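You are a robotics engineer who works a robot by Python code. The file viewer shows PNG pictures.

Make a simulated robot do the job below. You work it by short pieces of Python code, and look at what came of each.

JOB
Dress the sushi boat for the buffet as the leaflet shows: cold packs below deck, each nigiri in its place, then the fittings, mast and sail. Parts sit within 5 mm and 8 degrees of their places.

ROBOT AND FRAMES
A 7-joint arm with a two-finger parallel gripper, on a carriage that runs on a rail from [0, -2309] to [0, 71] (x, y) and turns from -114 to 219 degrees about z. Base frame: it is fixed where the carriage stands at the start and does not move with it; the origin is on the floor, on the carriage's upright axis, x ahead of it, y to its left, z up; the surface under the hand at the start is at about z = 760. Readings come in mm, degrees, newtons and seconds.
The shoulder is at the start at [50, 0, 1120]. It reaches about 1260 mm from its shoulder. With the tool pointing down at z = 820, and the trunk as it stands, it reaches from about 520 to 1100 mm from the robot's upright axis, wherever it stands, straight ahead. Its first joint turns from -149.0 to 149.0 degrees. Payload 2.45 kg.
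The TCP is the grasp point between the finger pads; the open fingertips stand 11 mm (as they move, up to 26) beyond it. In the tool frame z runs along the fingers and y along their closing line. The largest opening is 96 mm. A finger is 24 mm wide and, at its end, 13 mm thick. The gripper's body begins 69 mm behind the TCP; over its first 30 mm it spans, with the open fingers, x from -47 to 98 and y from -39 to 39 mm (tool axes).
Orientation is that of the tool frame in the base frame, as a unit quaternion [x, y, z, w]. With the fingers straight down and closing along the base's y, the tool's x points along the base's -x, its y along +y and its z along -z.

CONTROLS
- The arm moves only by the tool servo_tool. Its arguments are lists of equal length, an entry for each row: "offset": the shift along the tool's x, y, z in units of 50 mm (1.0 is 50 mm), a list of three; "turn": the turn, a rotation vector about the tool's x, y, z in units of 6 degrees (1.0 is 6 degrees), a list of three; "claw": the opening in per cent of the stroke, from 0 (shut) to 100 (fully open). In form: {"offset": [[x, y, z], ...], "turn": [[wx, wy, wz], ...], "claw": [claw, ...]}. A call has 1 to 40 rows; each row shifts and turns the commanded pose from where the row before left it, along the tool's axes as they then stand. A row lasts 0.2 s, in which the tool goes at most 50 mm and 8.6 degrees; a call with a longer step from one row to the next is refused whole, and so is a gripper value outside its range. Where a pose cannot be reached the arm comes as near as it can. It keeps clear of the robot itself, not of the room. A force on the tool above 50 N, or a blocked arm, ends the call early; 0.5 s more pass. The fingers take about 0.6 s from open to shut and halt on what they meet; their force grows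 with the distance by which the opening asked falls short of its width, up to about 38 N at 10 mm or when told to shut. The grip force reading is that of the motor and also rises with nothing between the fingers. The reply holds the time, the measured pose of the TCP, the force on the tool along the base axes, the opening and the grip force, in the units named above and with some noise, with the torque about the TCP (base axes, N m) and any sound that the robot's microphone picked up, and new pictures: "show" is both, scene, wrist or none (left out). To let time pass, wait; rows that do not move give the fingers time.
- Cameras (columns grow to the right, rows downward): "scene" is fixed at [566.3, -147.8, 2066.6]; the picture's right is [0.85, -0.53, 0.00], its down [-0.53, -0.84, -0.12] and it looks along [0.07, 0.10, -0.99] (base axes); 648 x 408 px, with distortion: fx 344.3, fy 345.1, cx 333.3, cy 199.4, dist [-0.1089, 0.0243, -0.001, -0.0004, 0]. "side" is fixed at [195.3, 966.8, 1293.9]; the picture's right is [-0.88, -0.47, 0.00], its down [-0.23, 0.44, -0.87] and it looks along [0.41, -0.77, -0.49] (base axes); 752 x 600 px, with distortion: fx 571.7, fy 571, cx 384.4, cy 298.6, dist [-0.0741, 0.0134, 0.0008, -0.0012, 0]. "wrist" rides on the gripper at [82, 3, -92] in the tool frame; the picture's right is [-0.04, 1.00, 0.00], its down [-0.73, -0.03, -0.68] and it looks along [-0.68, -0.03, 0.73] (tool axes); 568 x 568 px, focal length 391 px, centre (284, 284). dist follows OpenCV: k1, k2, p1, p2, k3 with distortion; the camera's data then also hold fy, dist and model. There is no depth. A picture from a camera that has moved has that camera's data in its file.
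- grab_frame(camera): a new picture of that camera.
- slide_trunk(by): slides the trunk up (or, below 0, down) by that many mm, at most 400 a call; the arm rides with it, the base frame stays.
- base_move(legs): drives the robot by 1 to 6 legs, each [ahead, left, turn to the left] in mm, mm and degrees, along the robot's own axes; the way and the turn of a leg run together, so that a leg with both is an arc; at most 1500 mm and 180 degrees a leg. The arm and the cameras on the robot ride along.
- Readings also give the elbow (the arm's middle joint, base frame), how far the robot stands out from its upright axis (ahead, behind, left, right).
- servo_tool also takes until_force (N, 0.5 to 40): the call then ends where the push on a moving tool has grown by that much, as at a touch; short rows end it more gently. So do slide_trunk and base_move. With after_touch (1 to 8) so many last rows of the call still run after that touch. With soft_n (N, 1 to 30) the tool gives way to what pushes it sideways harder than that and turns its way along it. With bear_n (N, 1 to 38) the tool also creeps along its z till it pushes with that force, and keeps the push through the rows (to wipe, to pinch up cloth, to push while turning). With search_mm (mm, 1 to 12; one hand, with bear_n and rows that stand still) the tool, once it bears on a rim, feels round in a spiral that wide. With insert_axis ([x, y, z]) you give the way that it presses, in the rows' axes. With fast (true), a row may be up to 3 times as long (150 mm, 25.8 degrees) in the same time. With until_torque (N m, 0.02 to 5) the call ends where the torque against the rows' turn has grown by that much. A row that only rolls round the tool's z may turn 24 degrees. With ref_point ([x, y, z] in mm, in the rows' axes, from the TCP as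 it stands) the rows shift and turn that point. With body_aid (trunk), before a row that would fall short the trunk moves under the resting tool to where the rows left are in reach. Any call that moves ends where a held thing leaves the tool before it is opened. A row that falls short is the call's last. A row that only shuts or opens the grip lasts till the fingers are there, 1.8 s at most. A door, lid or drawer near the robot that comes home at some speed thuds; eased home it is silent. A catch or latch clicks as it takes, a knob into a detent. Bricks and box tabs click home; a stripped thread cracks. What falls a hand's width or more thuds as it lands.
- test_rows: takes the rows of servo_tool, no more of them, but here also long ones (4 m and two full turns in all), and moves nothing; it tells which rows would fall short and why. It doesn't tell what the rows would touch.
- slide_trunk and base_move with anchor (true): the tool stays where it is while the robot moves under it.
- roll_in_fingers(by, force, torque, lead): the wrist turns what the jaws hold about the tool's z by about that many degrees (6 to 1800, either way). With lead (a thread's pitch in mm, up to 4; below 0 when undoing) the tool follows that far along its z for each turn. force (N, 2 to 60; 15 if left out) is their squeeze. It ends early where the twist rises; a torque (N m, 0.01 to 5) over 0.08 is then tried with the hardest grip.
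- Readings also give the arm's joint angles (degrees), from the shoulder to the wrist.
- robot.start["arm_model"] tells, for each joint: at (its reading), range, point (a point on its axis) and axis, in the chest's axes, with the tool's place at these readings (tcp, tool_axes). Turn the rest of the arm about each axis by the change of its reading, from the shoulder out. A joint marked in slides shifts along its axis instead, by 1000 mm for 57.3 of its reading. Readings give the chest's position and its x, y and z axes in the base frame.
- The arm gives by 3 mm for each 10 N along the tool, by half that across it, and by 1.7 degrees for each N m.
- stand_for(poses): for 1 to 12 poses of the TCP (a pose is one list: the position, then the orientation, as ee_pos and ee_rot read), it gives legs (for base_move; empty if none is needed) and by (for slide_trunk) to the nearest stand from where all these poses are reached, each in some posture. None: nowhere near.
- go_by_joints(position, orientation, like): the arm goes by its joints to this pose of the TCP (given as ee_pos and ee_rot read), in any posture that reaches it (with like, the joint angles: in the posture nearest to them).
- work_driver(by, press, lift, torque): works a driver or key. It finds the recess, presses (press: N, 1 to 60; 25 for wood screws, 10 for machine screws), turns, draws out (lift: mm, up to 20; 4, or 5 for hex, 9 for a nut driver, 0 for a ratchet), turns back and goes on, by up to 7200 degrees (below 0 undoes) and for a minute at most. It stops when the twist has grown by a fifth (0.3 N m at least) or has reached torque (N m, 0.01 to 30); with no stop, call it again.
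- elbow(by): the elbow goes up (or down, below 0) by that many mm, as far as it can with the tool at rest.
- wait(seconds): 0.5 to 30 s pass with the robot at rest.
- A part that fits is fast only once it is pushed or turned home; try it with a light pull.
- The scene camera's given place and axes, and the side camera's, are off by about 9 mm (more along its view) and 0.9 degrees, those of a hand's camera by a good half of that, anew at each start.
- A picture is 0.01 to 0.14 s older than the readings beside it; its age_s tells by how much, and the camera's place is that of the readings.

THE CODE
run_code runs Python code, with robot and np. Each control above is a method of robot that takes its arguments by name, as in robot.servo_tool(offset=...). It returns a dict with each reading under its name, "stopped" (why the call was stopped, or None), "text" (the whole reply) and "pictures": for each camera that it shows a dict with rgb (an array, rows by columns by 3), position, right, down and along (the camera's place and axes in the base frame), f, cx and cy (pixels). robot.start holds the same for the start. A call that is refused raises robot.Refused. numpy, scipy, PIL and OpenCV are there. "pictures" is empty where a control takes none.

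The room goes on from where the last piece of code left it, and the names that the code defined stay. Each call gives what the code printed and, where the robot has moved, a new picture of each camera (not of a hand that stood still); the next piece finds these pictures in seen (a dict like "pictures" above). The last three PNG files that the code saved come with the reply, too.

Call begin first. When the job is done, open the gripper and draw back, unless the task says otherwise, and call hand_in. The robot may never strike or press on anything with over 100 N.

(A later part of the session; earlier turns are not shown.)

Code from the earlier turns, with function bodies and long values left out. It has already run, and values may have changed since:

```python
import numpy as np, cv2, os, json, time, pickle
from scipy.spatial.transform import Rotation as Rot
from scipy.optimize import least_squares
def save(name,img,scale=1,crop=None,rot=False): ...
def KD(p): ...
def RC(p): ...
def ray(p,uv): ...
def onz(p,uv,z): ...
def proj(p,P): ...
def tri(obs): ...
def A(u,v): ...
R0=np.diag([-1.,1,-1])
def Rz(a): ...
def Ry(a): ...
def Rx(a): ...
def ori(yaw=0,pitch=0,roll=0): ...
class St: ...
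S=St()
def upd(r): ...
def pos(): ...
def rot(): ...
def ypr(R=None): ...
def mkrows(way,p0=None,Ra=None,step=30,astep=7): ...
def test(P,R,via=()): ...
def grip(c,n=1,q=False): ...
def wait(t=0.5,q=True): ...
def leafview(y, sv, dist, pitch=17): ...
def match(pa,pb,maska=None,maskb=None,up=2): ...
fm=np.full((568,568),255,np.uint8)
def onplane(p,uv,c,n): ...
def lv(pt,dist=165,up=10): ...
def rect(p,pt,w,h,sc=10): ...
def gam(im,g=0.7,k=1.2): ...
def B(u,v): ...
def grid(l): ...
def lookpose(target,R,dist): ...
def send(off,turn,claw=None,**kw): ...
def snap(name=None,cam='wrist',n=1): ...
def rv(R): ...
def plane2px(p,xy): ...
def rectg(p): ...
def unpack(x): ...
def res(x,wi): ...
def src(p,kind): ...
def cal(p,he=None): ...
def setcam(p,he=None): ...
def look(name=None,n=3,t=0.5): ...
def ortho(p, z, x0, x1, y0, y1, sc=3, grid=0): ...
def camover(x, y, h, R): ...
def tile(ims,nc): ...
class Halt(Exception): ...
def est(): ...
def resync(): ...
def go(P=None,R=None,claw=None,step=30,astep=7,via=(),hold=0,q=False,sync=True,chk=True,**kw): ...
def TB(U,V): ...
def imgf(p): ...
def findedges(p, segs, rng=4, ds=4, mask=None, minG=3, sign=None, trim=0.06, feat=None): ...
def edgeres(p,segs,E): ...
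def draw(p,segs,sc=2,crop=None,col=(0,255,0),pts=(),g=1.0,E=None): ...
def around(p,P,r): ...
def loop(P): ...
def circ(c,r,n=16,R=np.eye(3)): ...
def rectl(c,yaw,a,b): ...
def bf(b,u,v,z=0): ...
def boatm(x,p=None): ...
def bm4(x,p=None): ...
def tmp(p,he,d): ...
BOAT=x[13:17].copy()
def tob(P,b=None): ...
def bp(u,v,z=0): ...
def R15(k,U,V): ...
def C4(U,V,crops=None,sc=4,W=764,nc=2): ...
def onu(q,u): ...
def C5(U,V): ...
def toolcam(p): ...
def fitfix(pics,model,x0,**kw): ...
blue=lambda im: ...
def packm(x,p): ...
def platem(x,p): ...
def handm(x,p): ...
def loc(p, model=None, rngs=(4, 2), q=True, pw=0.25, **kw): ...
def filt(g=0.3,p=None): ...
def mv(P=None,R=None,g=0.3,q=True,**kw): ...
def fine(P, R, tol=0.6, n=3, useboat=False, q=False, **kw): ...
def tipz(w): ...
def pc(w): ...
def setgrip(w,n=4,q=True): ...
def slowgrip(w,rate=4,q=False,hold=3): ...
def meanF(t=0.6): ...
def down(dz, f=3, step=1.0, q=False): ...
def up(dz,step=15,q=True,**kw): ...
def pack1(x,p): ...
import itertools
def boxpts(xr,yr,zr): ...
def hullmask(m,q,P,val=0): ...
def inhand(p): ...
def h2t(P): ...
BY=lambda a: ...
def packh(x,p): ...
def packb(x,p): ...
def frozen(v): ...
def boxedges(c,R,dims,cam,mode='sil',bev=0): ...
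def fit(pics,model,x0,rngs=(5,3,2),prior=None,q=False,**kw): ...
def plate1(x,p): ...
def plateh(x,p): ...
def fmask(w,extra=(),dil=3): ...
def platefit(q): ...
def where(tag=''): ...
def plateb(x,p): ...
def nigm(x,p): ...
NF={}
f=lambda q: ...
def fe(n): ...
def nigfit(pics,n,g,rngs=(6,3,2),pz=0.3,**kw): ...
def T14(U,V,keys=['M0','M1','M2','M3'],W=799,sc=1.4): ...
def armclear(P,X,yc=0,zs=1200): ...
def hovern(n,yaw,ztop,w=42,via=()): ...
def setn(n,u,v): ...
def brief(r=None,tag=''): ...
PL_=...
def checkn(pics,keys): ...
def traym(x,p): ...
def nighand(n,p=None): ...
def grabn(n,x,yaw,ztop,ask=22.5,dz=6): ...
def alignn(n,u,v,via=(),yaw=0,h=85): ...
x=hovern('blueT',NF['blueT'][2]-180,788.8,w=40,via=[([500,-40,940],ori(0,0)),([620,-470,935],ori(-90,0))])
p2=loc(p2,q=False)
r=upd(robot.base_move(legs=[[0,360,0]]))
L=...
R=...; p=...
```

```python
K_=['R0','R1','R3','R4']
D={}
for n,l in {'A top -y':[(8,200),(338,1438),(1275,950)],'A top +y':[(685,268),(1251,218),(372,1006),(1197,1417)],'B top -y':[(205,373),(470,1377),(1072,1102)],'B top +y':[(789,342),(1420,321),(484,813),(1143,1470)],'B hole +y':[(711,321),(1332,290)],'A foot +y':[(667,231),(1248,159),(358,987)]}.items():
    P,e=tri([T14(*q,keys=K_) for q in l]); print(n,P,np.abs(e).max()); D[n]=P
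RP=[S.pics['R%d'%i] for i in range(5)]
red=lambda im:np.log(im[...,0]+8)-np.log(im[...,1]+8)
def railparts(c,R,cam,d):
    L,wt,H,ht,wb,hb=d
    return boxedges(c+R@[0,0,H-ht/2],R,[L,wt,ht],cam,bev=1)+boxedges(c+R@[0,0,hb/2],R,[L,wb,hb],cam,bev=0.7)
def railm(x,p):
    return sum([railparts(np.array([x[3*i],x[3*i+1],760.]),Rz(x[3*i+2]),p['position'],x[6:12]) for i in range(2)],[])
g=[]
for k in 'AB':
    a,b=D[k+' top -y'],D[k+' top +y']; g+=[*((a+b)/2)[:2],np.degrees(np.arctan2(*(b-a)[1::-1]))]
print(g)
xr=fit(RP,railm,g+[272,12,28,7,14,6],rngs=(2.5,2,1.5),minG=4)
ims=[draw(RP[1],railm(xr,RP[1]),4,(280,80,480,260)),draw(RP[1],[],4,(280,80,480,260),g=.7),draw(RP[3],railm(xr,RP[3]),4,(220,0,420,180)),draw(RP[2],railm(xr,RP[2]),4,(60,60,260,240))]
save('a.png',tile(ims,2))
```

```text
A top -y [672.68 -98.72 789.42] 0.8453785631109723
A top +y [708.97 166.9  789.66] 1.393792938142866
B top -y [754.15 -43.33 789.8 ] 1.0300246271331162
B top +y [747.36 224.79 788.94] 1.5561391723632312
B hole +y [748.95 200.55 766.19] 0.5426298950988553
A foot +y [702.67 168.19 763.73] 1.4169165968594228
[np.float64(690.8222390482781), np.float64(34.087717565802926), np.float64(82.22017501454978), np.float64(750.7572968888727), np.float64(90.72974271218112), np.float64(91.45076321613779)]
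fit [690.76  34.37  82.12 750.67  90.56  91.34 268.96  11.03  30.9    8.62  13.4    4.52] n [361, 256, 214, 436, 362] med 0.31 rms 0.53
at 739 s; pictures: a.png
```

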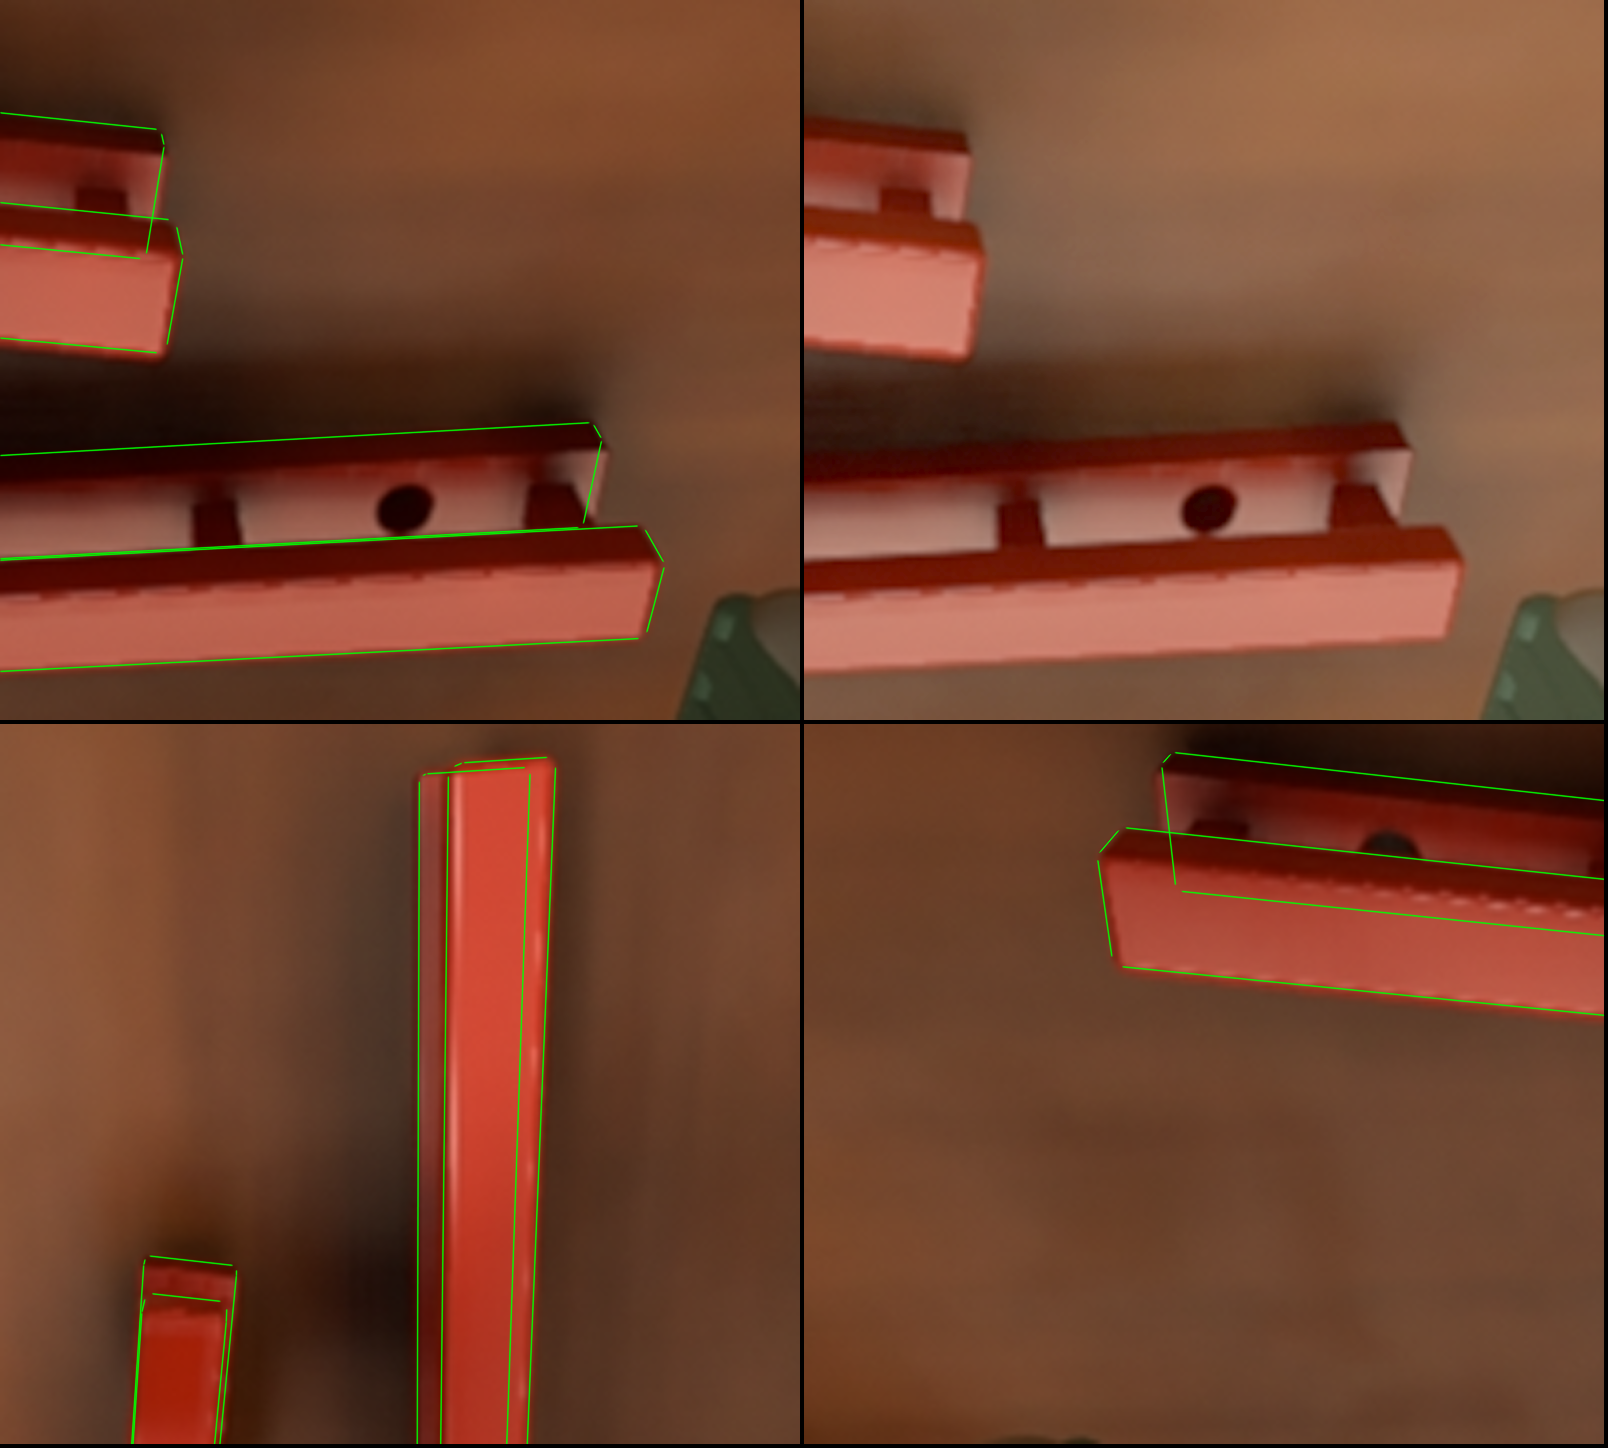

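```python
RD=[269.5,11.6,30.5,8.3,13.6,5.5]
def railtop(c,R,cam):
    cc=c+R@[0,0,RD[2]-RD[3]/2]; return [(a,b,cc-(a+b)/2) for a,b in boxedges(cc,R,[RD[0],RD[1],RD[3]],cam,bev=1)]
red2=lambda im:im[...,0]-1.3*im[...,1]+0.0*im[...,2]
def rail1(x,p): return railtop(np.array([x[0],x[1],760.]),Rz(x[2]),p['position'])
def railh(x,p): return railtop(np.array([x[0],x[1],x[3]]),Rz(x[2])@Ry(x[4]),p['position'])
def pickrail(g):
    R=ori(g[2]-180,0); P=np.array([g[0],g[1],802.])
    mv(P+[0,0,130],R,claw=pc(30),via=[(np.r_[S.cp[:2],940],S.cR)]); p1=look(); p1['mask']=fmask(30)
    p=fine(P+[0,0,40],R,n=2,step=15); p['mask']=fmask(30,dil=1)
    x=fit([p],rail1,g,minG=3,rngs=(4,2),feat=red2,ds=3,trim=0.02)
    save('a.png',draw(p,rail1(x,p),2,E=S.Es[0]))
    return x,R,P
x,R,P=pickrail(xr[:3])
```

```text
Traceback (most recent call last):
  File "code62", line 15, in <module>
    x,R,P=pickrail(xr[:3])
          ~~~~~~~~^^^^^^^^
  File "code62", line 10, in pickrail
    mv(P+[0,0,130],R,claw=pc(30),via=[(np.r_[S.cp[:2],940],S.cR)]); p1=look(); p1['mask']=fmask(30)
    ~~^^^^^^^^^^^^^^^^^^^^^^^^^^^^^^^^^^^^^^^^^^^^^^^^^^^^^^^^^^^^
Halt: would fall short: row 19, 20, 21, 22, 23, 24, 25, 26, 27 (row 19: joint 7 at its end (1 is at the shoulder); short by 2.0 mm and 8.0 degrees; another posture of the arm reaches the last pose; with body_aid the robot looks for a place from which the rows are in reach)
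at 739 s; pictures: scene, wrist, side
```

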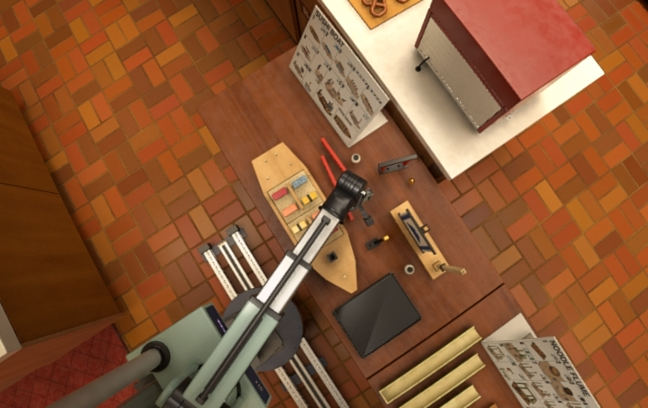

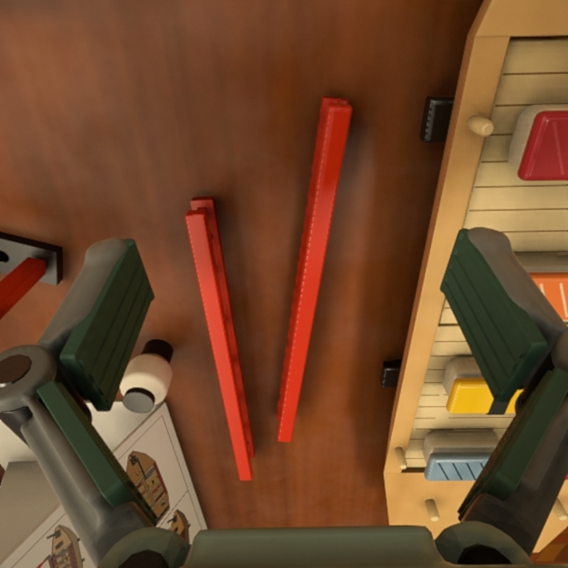

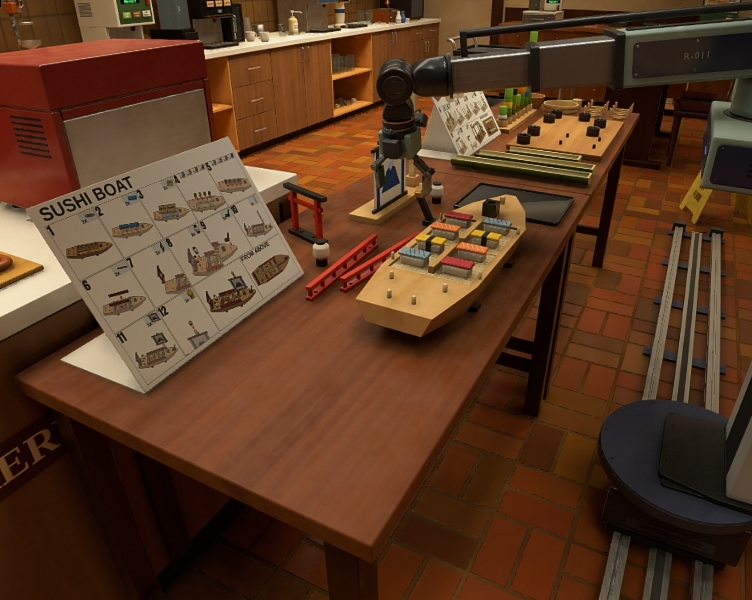

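```python
mv([690,-20,940],ori(0,0))
x,R,P=pickrail(xr[:3])
```

```text
fine err [-0.06  0.43 -0.01] [ 0.07  0.13 -0.01] tries 1
fit [691.39  33.89  82.15] n [135] med 0.23 rms 0.46
at 750 s; pictures: scene, wrist, side, a.png
```

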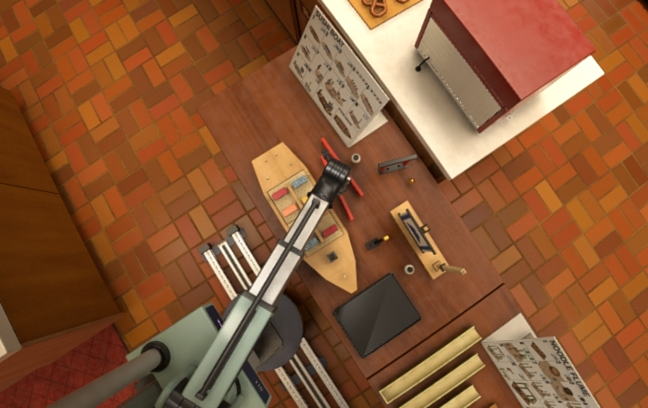

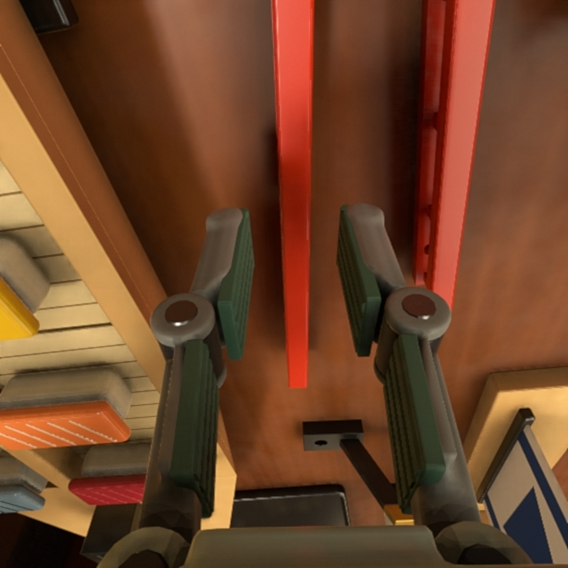

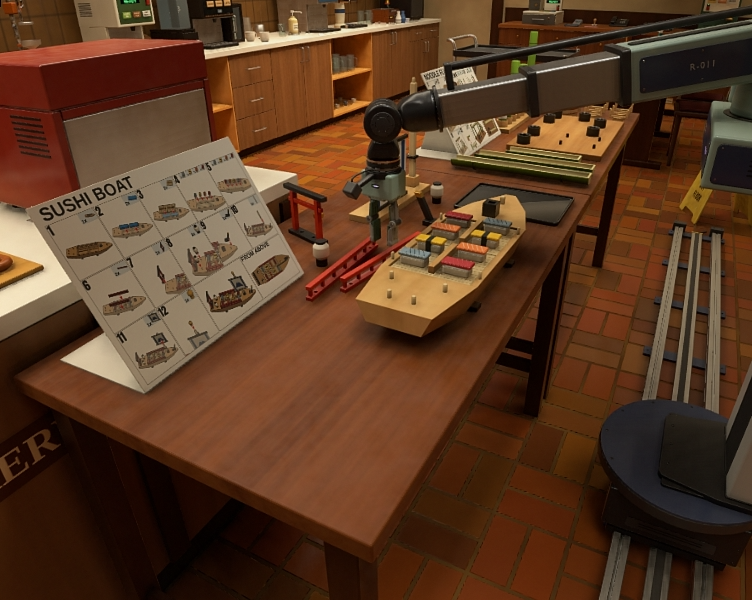

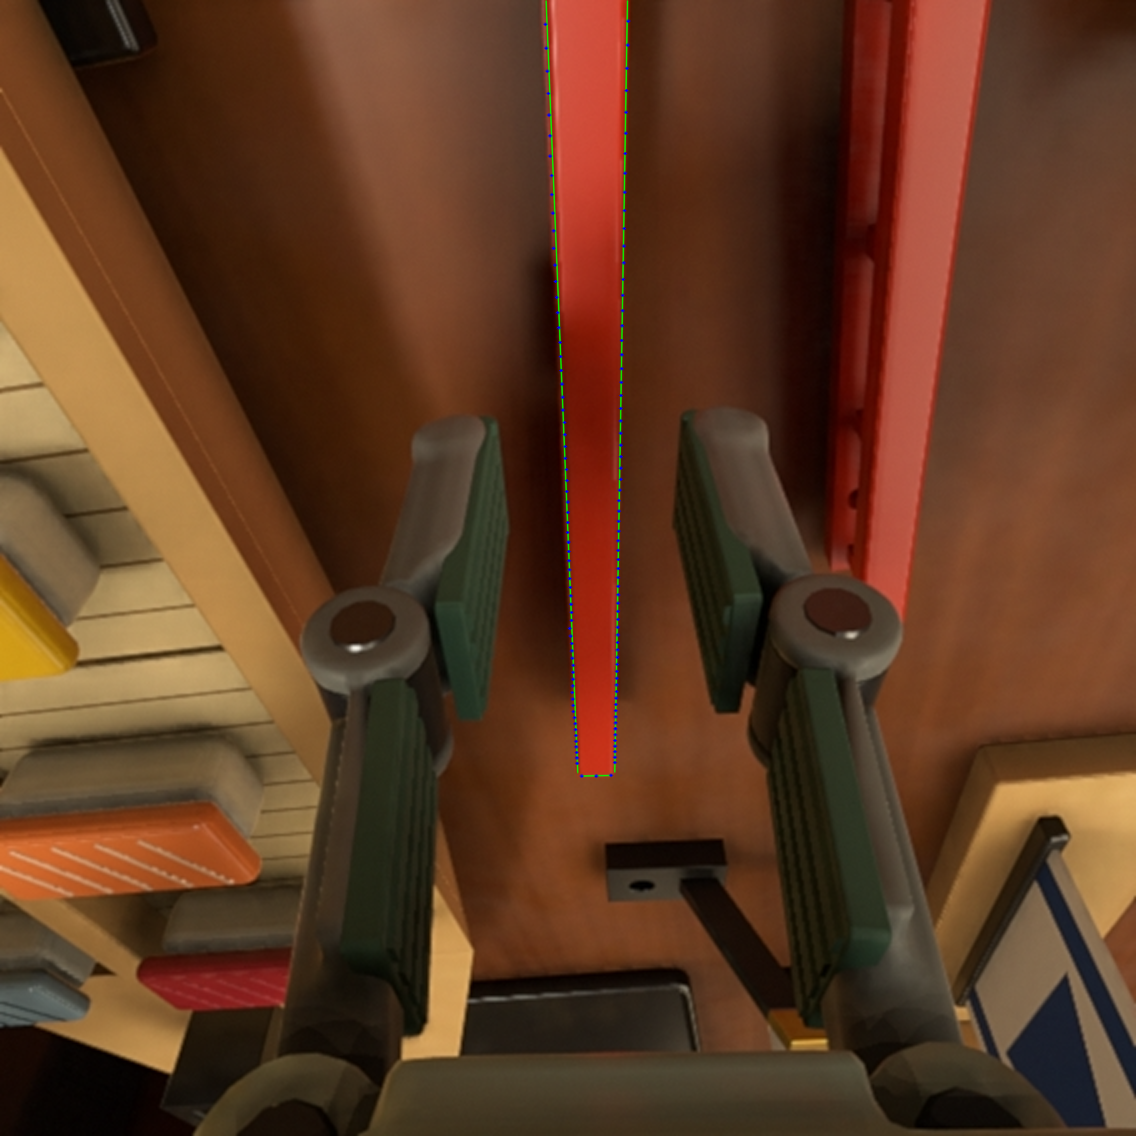

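```python
def grabrail(g,R):
    P=np.array([g[0],g[1],802.]); mv(P+[0,0,12],R,step=12); mv(P,R,step=4)
    pa=look(); slowgrip(17,rate=6,hold=1,q=True); slowgrip(0,rate=2.5); pb=look()
    Tm=(pa['T']+pb['T'])/2; rel=(np.r_[g[:2],760]-Tm)@Rz(g[2]-180); print('by readings: rail foot centre in hand',rel,pa['T']-pb['T'])
    return rel,pb
def railhand(p,rel,pz=3):
    q=inhand(p); q['mask']=np.full((568,568),255,np.uint8); q['mask'][200:365]=0
    x=fit([q],railh,[rel[0],0,0,rel[2],0],minG=3,rngs=(5,3,2),feat=red2,ds=3,trim=0.02,prior=[0.05,0,0,pz*10,3]); save('b.png',draw(q,railh(x,q),2,E=S.Es[0])); return x
rel,pb=grabrail(xr[:3],R); h0=railhand(pb,rel)
up(10,step=3); up(40); print(meanF()); h=railhand(look(),rel)
```

```text
t 757.6 pos [690.2, 35.3, 802.1] ypr [-97.87  -0.08  -0.09] F [-0.6, 0.0, -0.1] M [0.0, 0.02, 0.02] w 11.9 gf 26.3 stop 
    > mean force: [0.05, 0.26, 0.0]
by readings: rail foot centre in hand [  0.32   0.99 -42.14] [ 0.   -0.05  0.1 ]
fit [  1.39  -0.21   0.1  -42.14   0.15] n [85] med 0.23 rms 0.32
[-0.02  0.11 -0.57]
fit [  1.19  -0.2    0.11 -42.14   0.11] n [85] med 0.21 rms 0.28
at 762 s; pictures: scene, wrist, side, b.png
```

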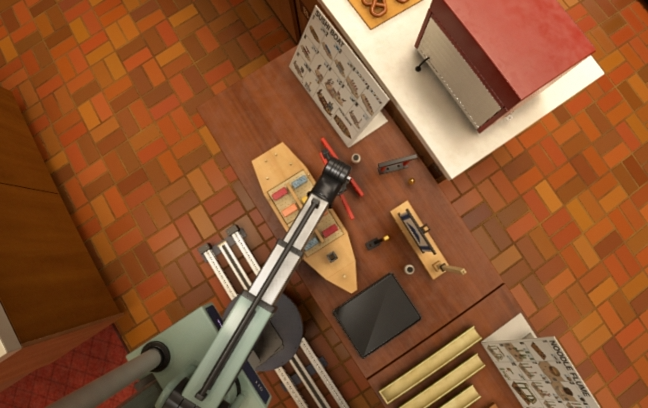

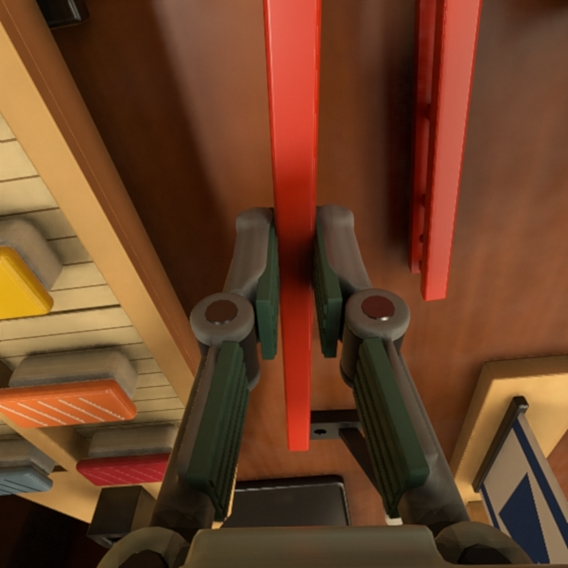

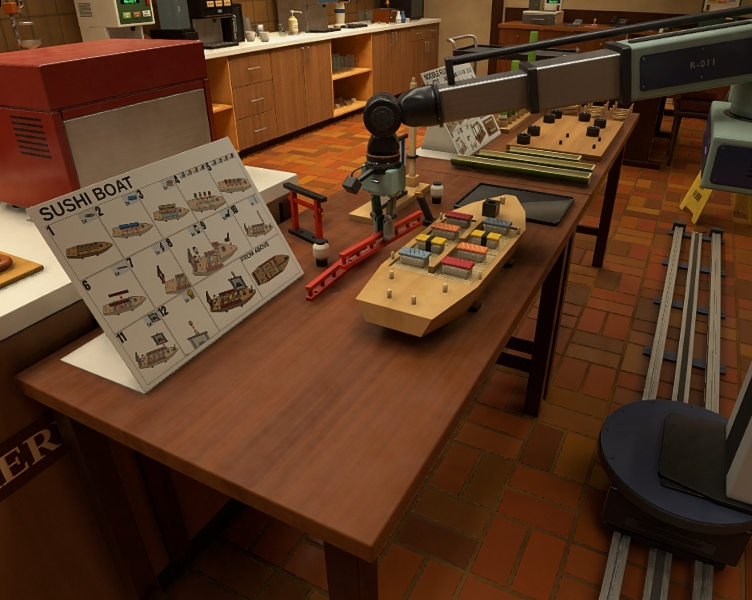

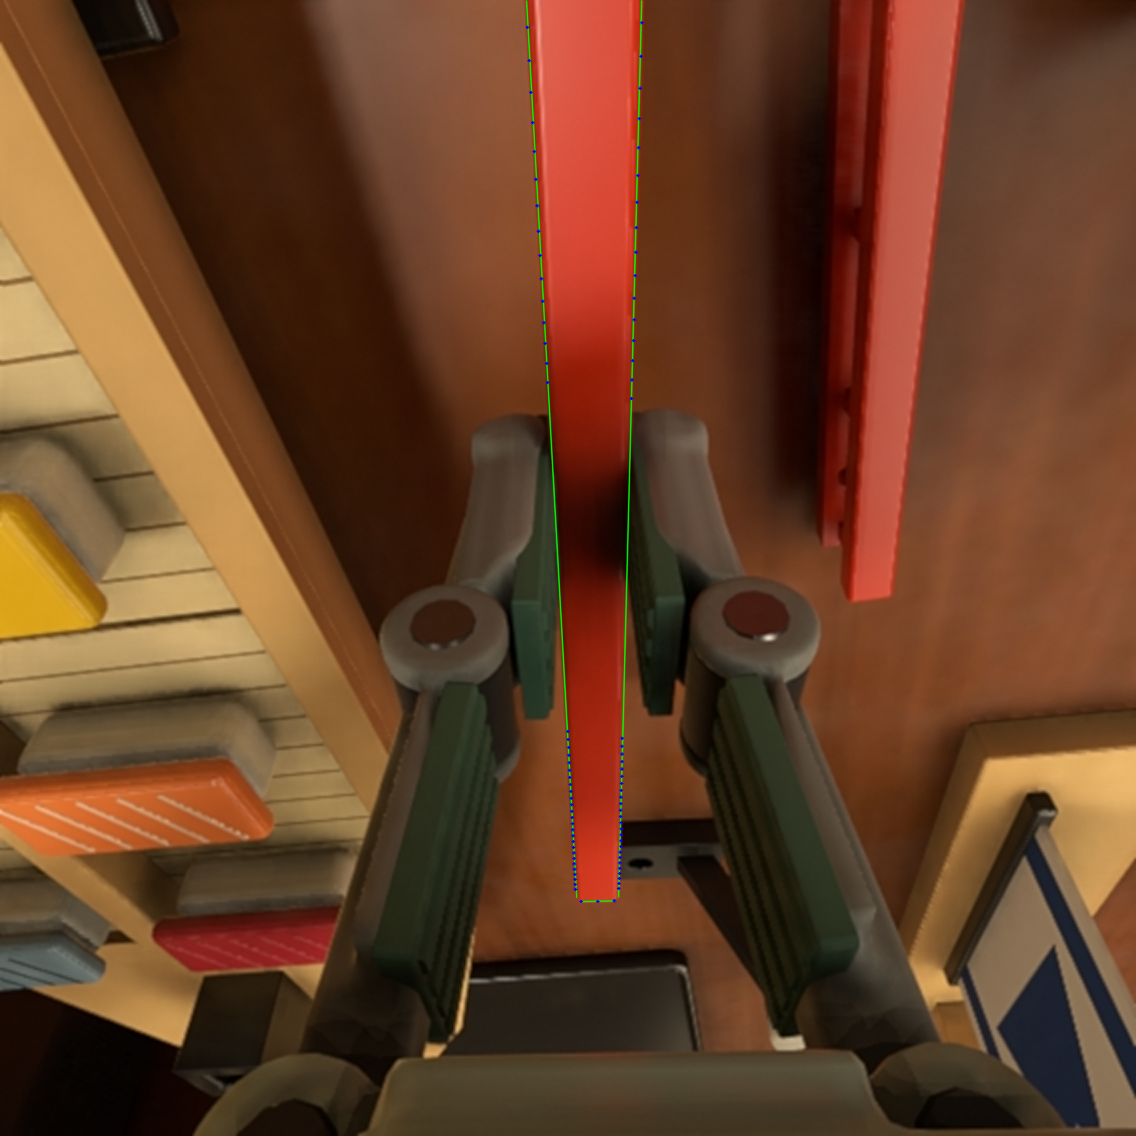

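```python
lib12=r'''
S.occ=[]   # boxes in the boat frame that hide the boat's edges
def bbox(ur,vr,zr): return np.array([bp(*c) for c in itertools.product(ur,vr,zr)])
def boatsegs(p):
    sg=bm4(BOAT)[:10]
    for s_ in(1,-1):
        sg.append((bp(-138,79*s_),bp(138,79*s_),bp(0,s_)-bp(0,0)))
        sg.append((bp(140*s_,-77),bp(140*s_,77),bp(s_,0)-bp(0,0)))
    c=bp(185,0,14.7); n0=len(sg)
    sg+=[(a,b,(a+b)/2-c) for a,b in boxedges(c,Rz(BOAT[2]),[29.3,29.3,29.4],p['position'])]
    return sg,n0
def loc2(p,held=(),rngs=(4,2),pw=0.2,q=True,pic=None):
    m=fmask(p['w'],held,dil=2)
    for P in S.occ: hullmask(m,p,P)
    m2=m.copy(); hullmask(m2,p,bbox([168,202],[-17,17],[0,31])); k=np.ones((7,7),np.uint8); m=cv2.erode(m,k); m2=cv2.erode(m2,k)
    sg,n0=boatsegs(p); d=np.zeros(6)
    for rng in rngs:
        pp=tmp(p,S.he,d); Ea=findedges(pp,sg[:n0],rng,minG=4,ds=3,mask=m2,trim=0.03); Eb=findedges(pp,sg[n0:],rng,minG=6,ds=2,mask=m,trim=0.15); Eb[:,0]+=n0; E=np.r_[Ea,Eb]
        so=least_squares(lambda d:np.r_[edgeres(tmp(p,S.he,d),sg,E),d*pw/0.42*2],d,loss='soft_l1',f_scale=0.3); d=so.x
    o=tmp(p,S.he,d); o['E']=E; o['d']=d; o['med']=np.median(np.abs(so.fun[:len(E)])) if len(E) else -1
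    if not q: print('loc d',d,'n',len(E),'med %.2f'%o['med'])
    if pic: save(pic,draw(o,sg,2,E=E))
    return o
def partpose(p,h):
    # h: point in the in-hand frame -> boat frame
    return tob(p['T']+p['TR']@R0.T@np.array(h,float))
'''
open('lib12.py','w').write(lib12); exec(lib12)
S.occ=[bbox([u-14,u+14],[v-29,v+29],[-4,21.5]) for u,v in PL_.values()]+[bbox([u-56,u+56],[-7,7],[-4,10]) for u in(-70,70)]
HR=np.array([0.5,-0.2,-42.1]); HY=0.11
held=[boxpts([-136,136],[-7.5,7.5],[11,43])]
def railholes(p,HR,HY):
    return [partpose(p,HR+Rz(HY)@[s_*110,0,0]) for s_ in(1,-1)]
R=BY(-90-HY); t=bp(0,-85,0)-Rz(BOAT[2]-90)@HR
up(70); mv(t+[0,0,55],R,via=[([600,20,930],R)])
mv(t+[0,0,24],R,step=10); p=loc2(look(),held,q=False,pic='a.png'); print(railholes(p,HR,HY))
```

```text
loc d [-0.15 -0.11  0.15 -0.09  0.04 -0.07] n 51 med 0.05
[array([110.81, -84.44,  23.02]), array([-109.19,  -84.86,   23.04])]
at 768 s; pictures: scene, wrist, side, a.png
```

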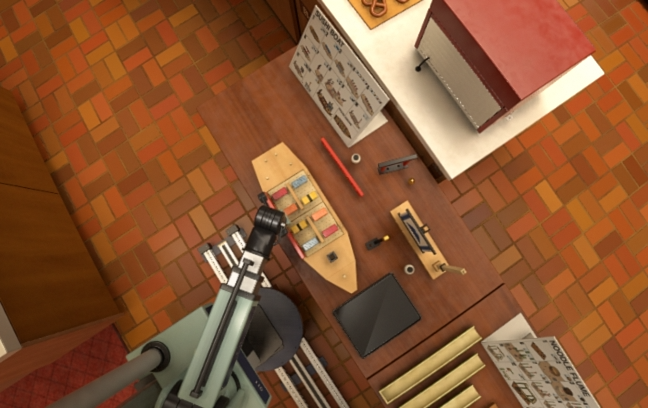

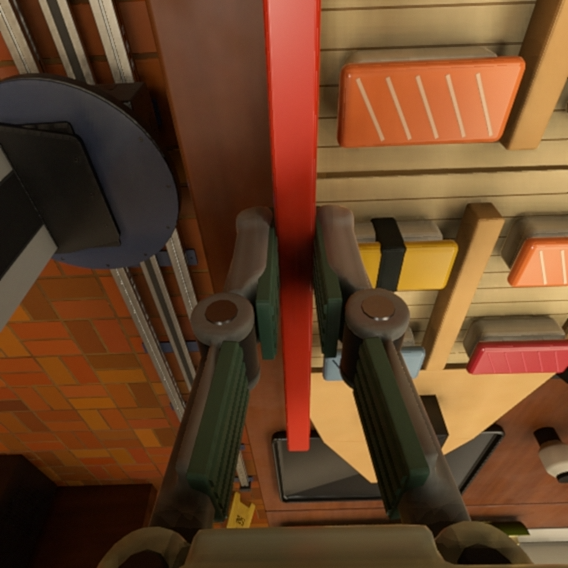

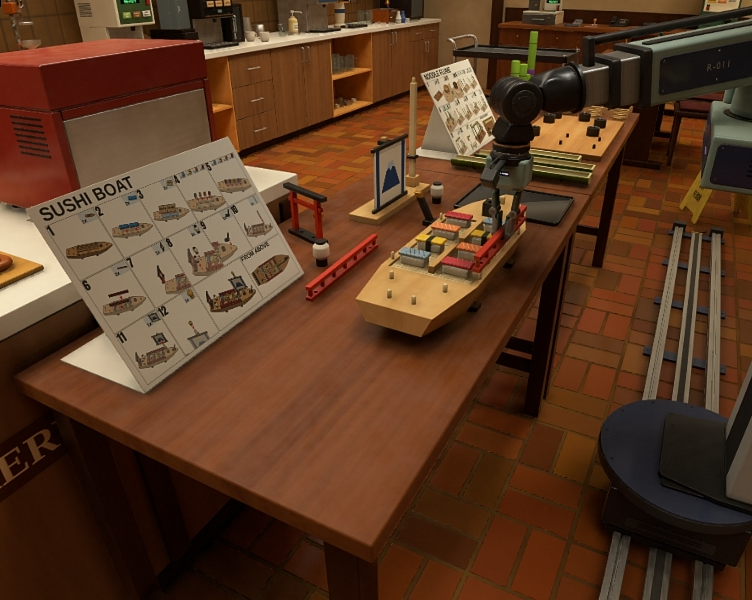

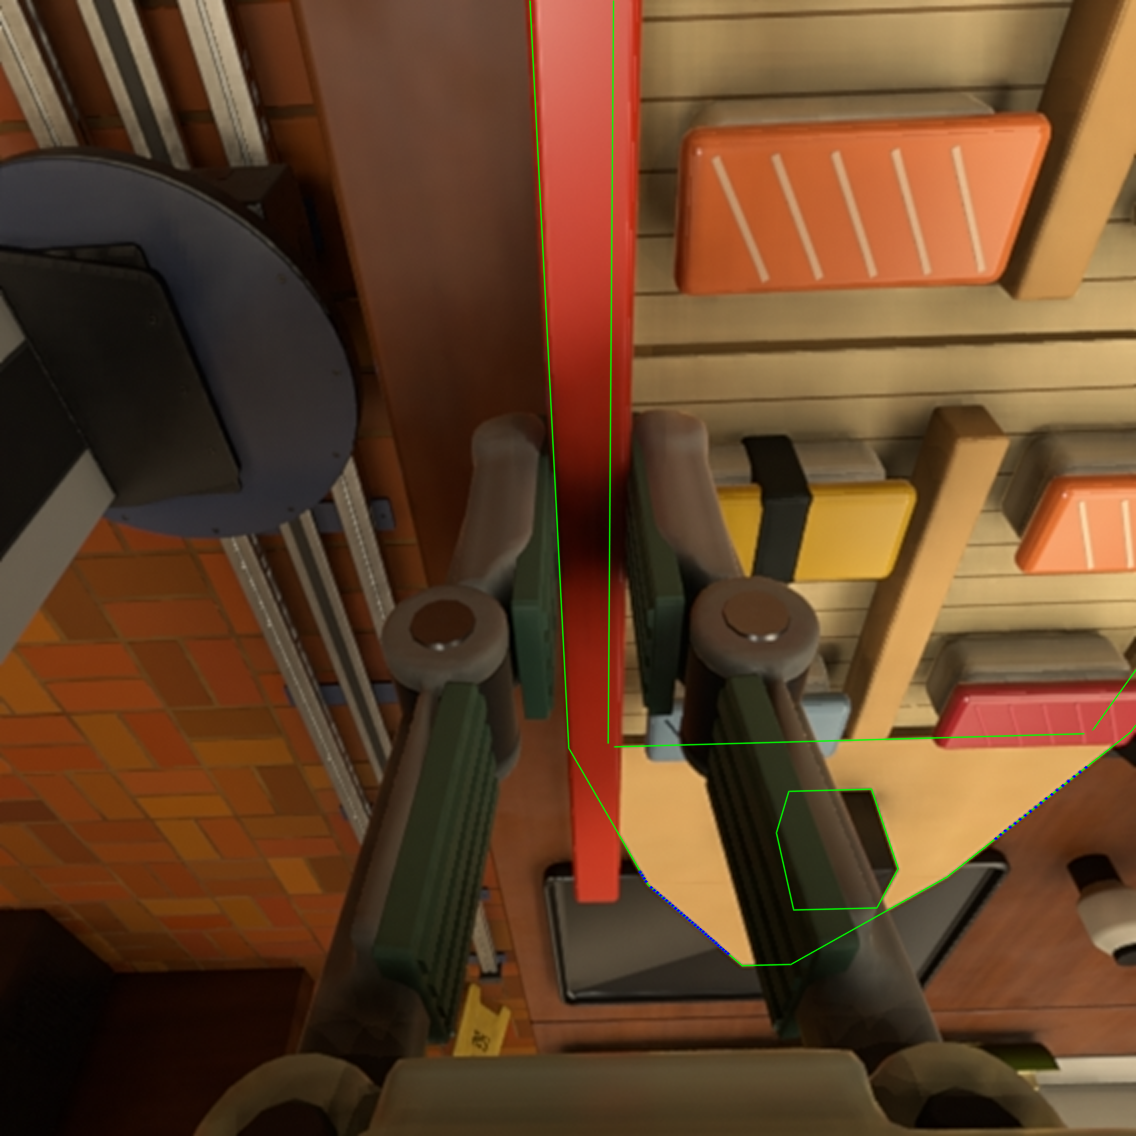

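```python
PLT=[(70.4,0.0,0.2),(-69.7,0.65,-0.09)]
def loc2(p,held=(),rngs=(4,2),pw=0.2,q=True,pic=None):
    m=fmask(p['w'],held,dil=1)
    for P in S.occ: hullmask(m,p,P)
    m2=m.copy(); hullmask(m2,p,bbox([168,202],[-17,17],[0,31]))
    for u in(-70,70): hullmask(m2,p,bbox([u-56,u+56],[-7,7],[-4,10]))
    k=np.ones((5,5),np.uint8); m=cv2.erode(m,k); m2=cv2.erode(m2,k)
    sg,n0=boatsegs(p); sa,sb=sg[:n0],sg[n0:]
    for (u,v,a),s_ in zip(PLT,(-1,1)):
        c=bp(u,v,-4.9); Rr=Rz(BOAT[2]+a); sa.append((c+Rr@[-75,-69*s_,0],c+Rr@[75,-69*s_,0],Rr@[0,s_,0]))
        sb+=[(a_,b_,None) for a_,b_ in boxedges(c+[0,0,7.1],Rr,[11.6,109.8,14.2],p['position'],bev=.5)]
    sg=sa+sb; n0=len(sa); d=np.zeros(6)
    for rng in rngs:
        pp=tmp(p,S.he,d); Ea=findedges(pp,sa,rng,minG=4,ds=3,mask=m2,trim=0.03); Eb=findedges(pp,sb,rng,minG=5,ds=3,mask=m,trim=0.1); Eb[:,0]+=n0; E=np.r_[Ea,Eb]
        so=least_squares(lambda d:np.r_[edgeres(tmp(p,S.he,d),sg,E),d*pw/0.42*2],d,loss='soft_l1',f_scale=0.3); d=so.x
    o=tmp(p,S.he,d); o['E']=E; o['d']=d; o['med']=np.median(np.abs(so.fun[:len(E)])) if len(E) else -1
    if not q: print('loc d',d,'n',len(E),'med %.2f'%o['med'])
    if pic: save(pic,draw(o,sg,2,E=E))
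    return o
S.occ=S.occ[:8]
def b2w(dv): return Rz(BOAT[2])@np.array([dv[1],-dv[0],dv[2]])
def align(Hh,hy,target,held,n=4,tol=0.35,ytol=0.1,pic='a.png',span=110,yaw0=-90,useyaw=True):
    # bring the in-hand point Hh to target (boat frame), with the part's yaw on the boat's
    for i in range(n+1):
        p=loc2(look(n=2),held,pic=pic); c=partpose(p,Hh); e=c-target
        yp=ypr(p['TR']); ey=(yp[0]+hy-BOAT[2]-yaw0+180)%360-180
        print(' err',e,'yaw %.2f'%ey,'tilt',yp[1:],'d',p['d'][:3],len(p['E']))
        if (np.abs(e[:2]).max()<tol and (abs(ey)<ytol or not useyaw) and abs(e[2])<1.2) or i==n: break
        dw=-b2w(e*[.8,.8,.8 if abs(e[2])>.8 else 0]); dR=Rz(-ey*0.8) if useyaw else np.eye(3)
        tl=rv(p['TR']@(Rz(yp[0])@R0).T); tl[2]=0
        if np.linalg.norm(tl)>0.25: dR=Rot.from_rotvec(np.radians(-0.7*tl)).as_matrix()@dR
        arm=p['TR']@R0.T@np.array(Hh); dw=dw+arm-dR@arm
        mv(S.cp+dw,dR@S.cR,g=0,chk=False,step=3)
    return p
p=align(HR,HY,np.array([0,-85,14.5]),held); print(railholes(p,HR,HY))
```

```text
err [ 0.28 -0.04  8.35] yaw 0.18 tilt [0.07 0.27] d [-0.56  0.43 -0.03] 153
 err [0.24 0.76 2.67] yaw 0.20 tilt [0.04 0.24] d [-0.01  0.61 -0.29] 151
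 err [ 0.46 -0.15  0.93] yaw 0.22 tilt [0.03 0.2 ] d [ 0.11  0.42 -0.12] 150
 err [ 0.3  -0.36 -0.49] yaw -0.31 tilt [-0.21 -0.15] d [ 0.26 -0.35  0.03] 146
 err [ 0.48  0.08 -0.66] yaw -0.32 tilt [0.1  0.24] d [-0.26 -0.05 -0.06] 150
[array([110.48, -85.55,  14.03]), array([-109.52,  -84.3 ,   13.65])]
at 774 s; pictures: scene, wrist, side, a.png
```

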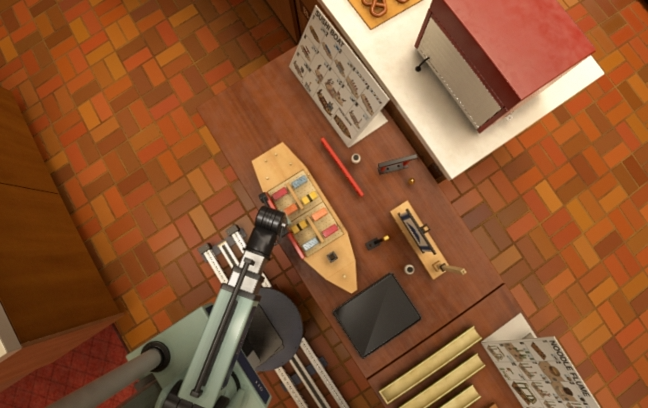

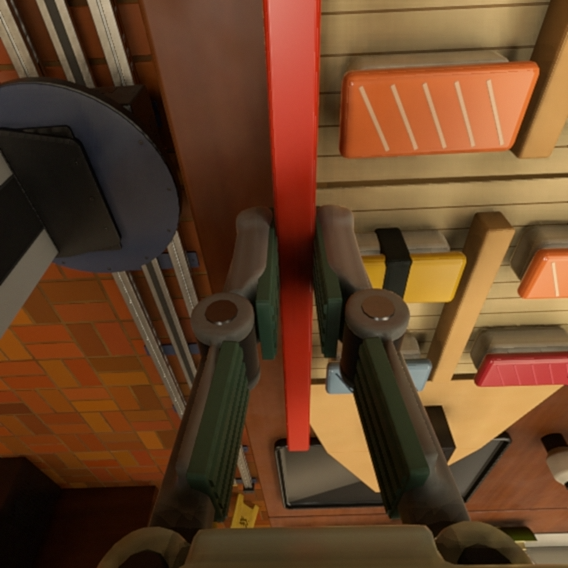

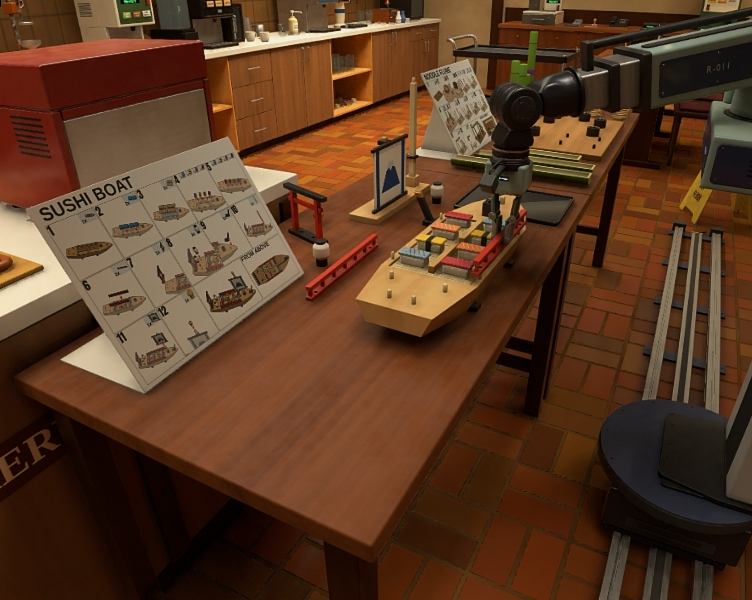

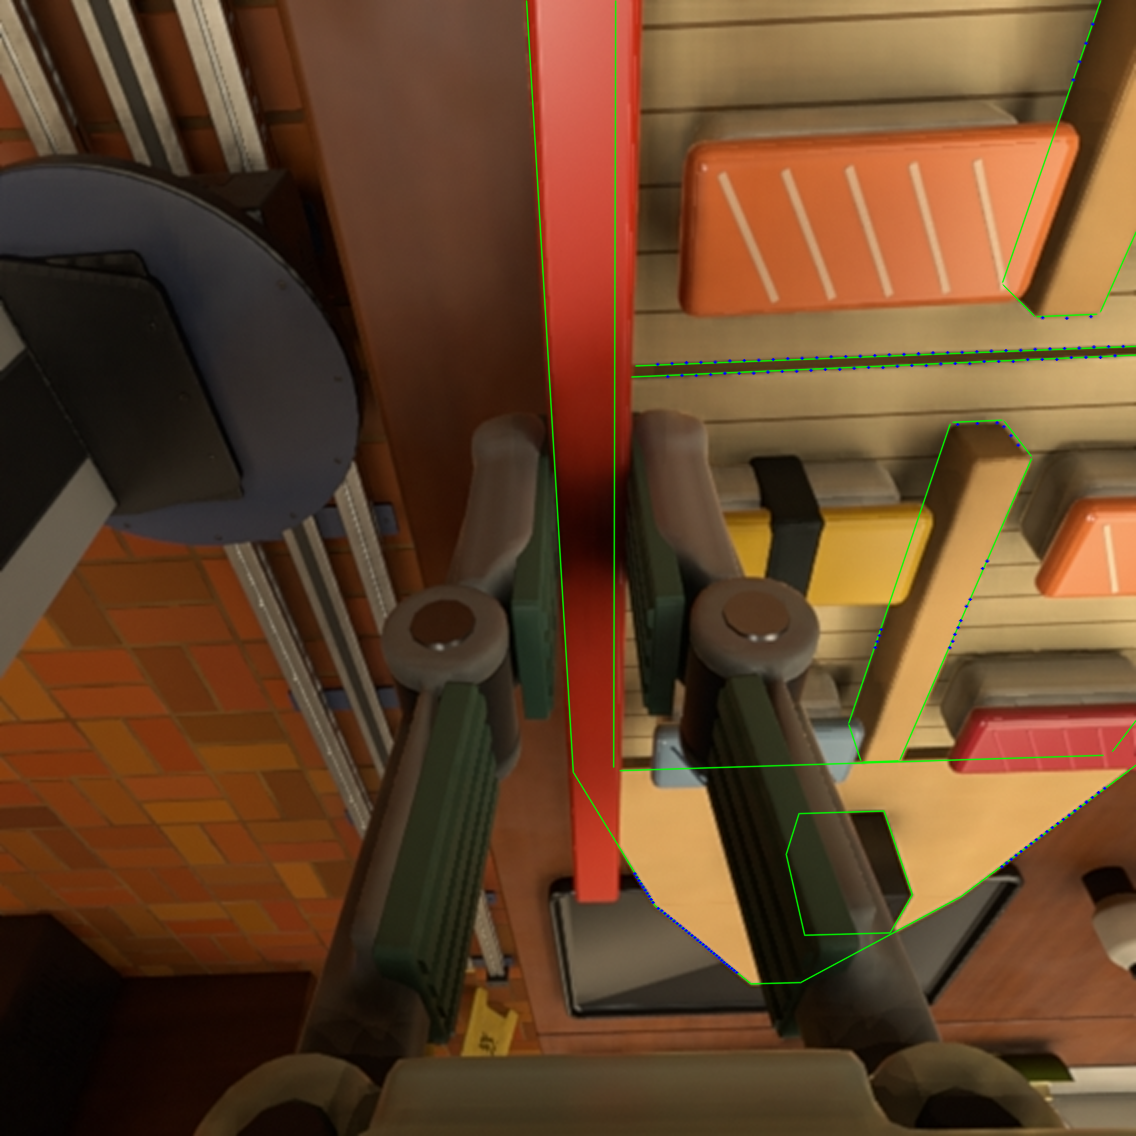

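```python
r=down(17,f=2.5,step=0.6); p=loc2(look(),held,q=False); print(railholes(p,HR,HY),S.last['mean force'],S.last['moment']); h=railhand(p,rel)
save('a.png',snap(cam='side',n=3)['rgb'],6,(440,170,560,300))
```

```text
t 775.3 pos [453.8, 16.6, 885.5] ypr [-91.13  -0.24  -0.08] F [-1.0, -0.7, -0.9] M [0.02, 0.06, 0.03] w 11.9 gf 26.2 stop stopped in row 6: the force on the tool changed by as much as was aske
loc d [ 0.35  0.33 -0.66 -0.28 -0.58  1.48] n 149 med 0.24
[array([108.77, -84.77,  12.68]), array([-111.23,  -84.84,   13.25])] [-0.39, -0.37, -0.31] [-0.01, -0.03, 0.0]
fit [  2.18  -0.28   0.13 -42.14   0.22] n [85] med 0.19 rms 0.28
at 776 s; pictures: scene, wrist, side, b.png, a.png
```

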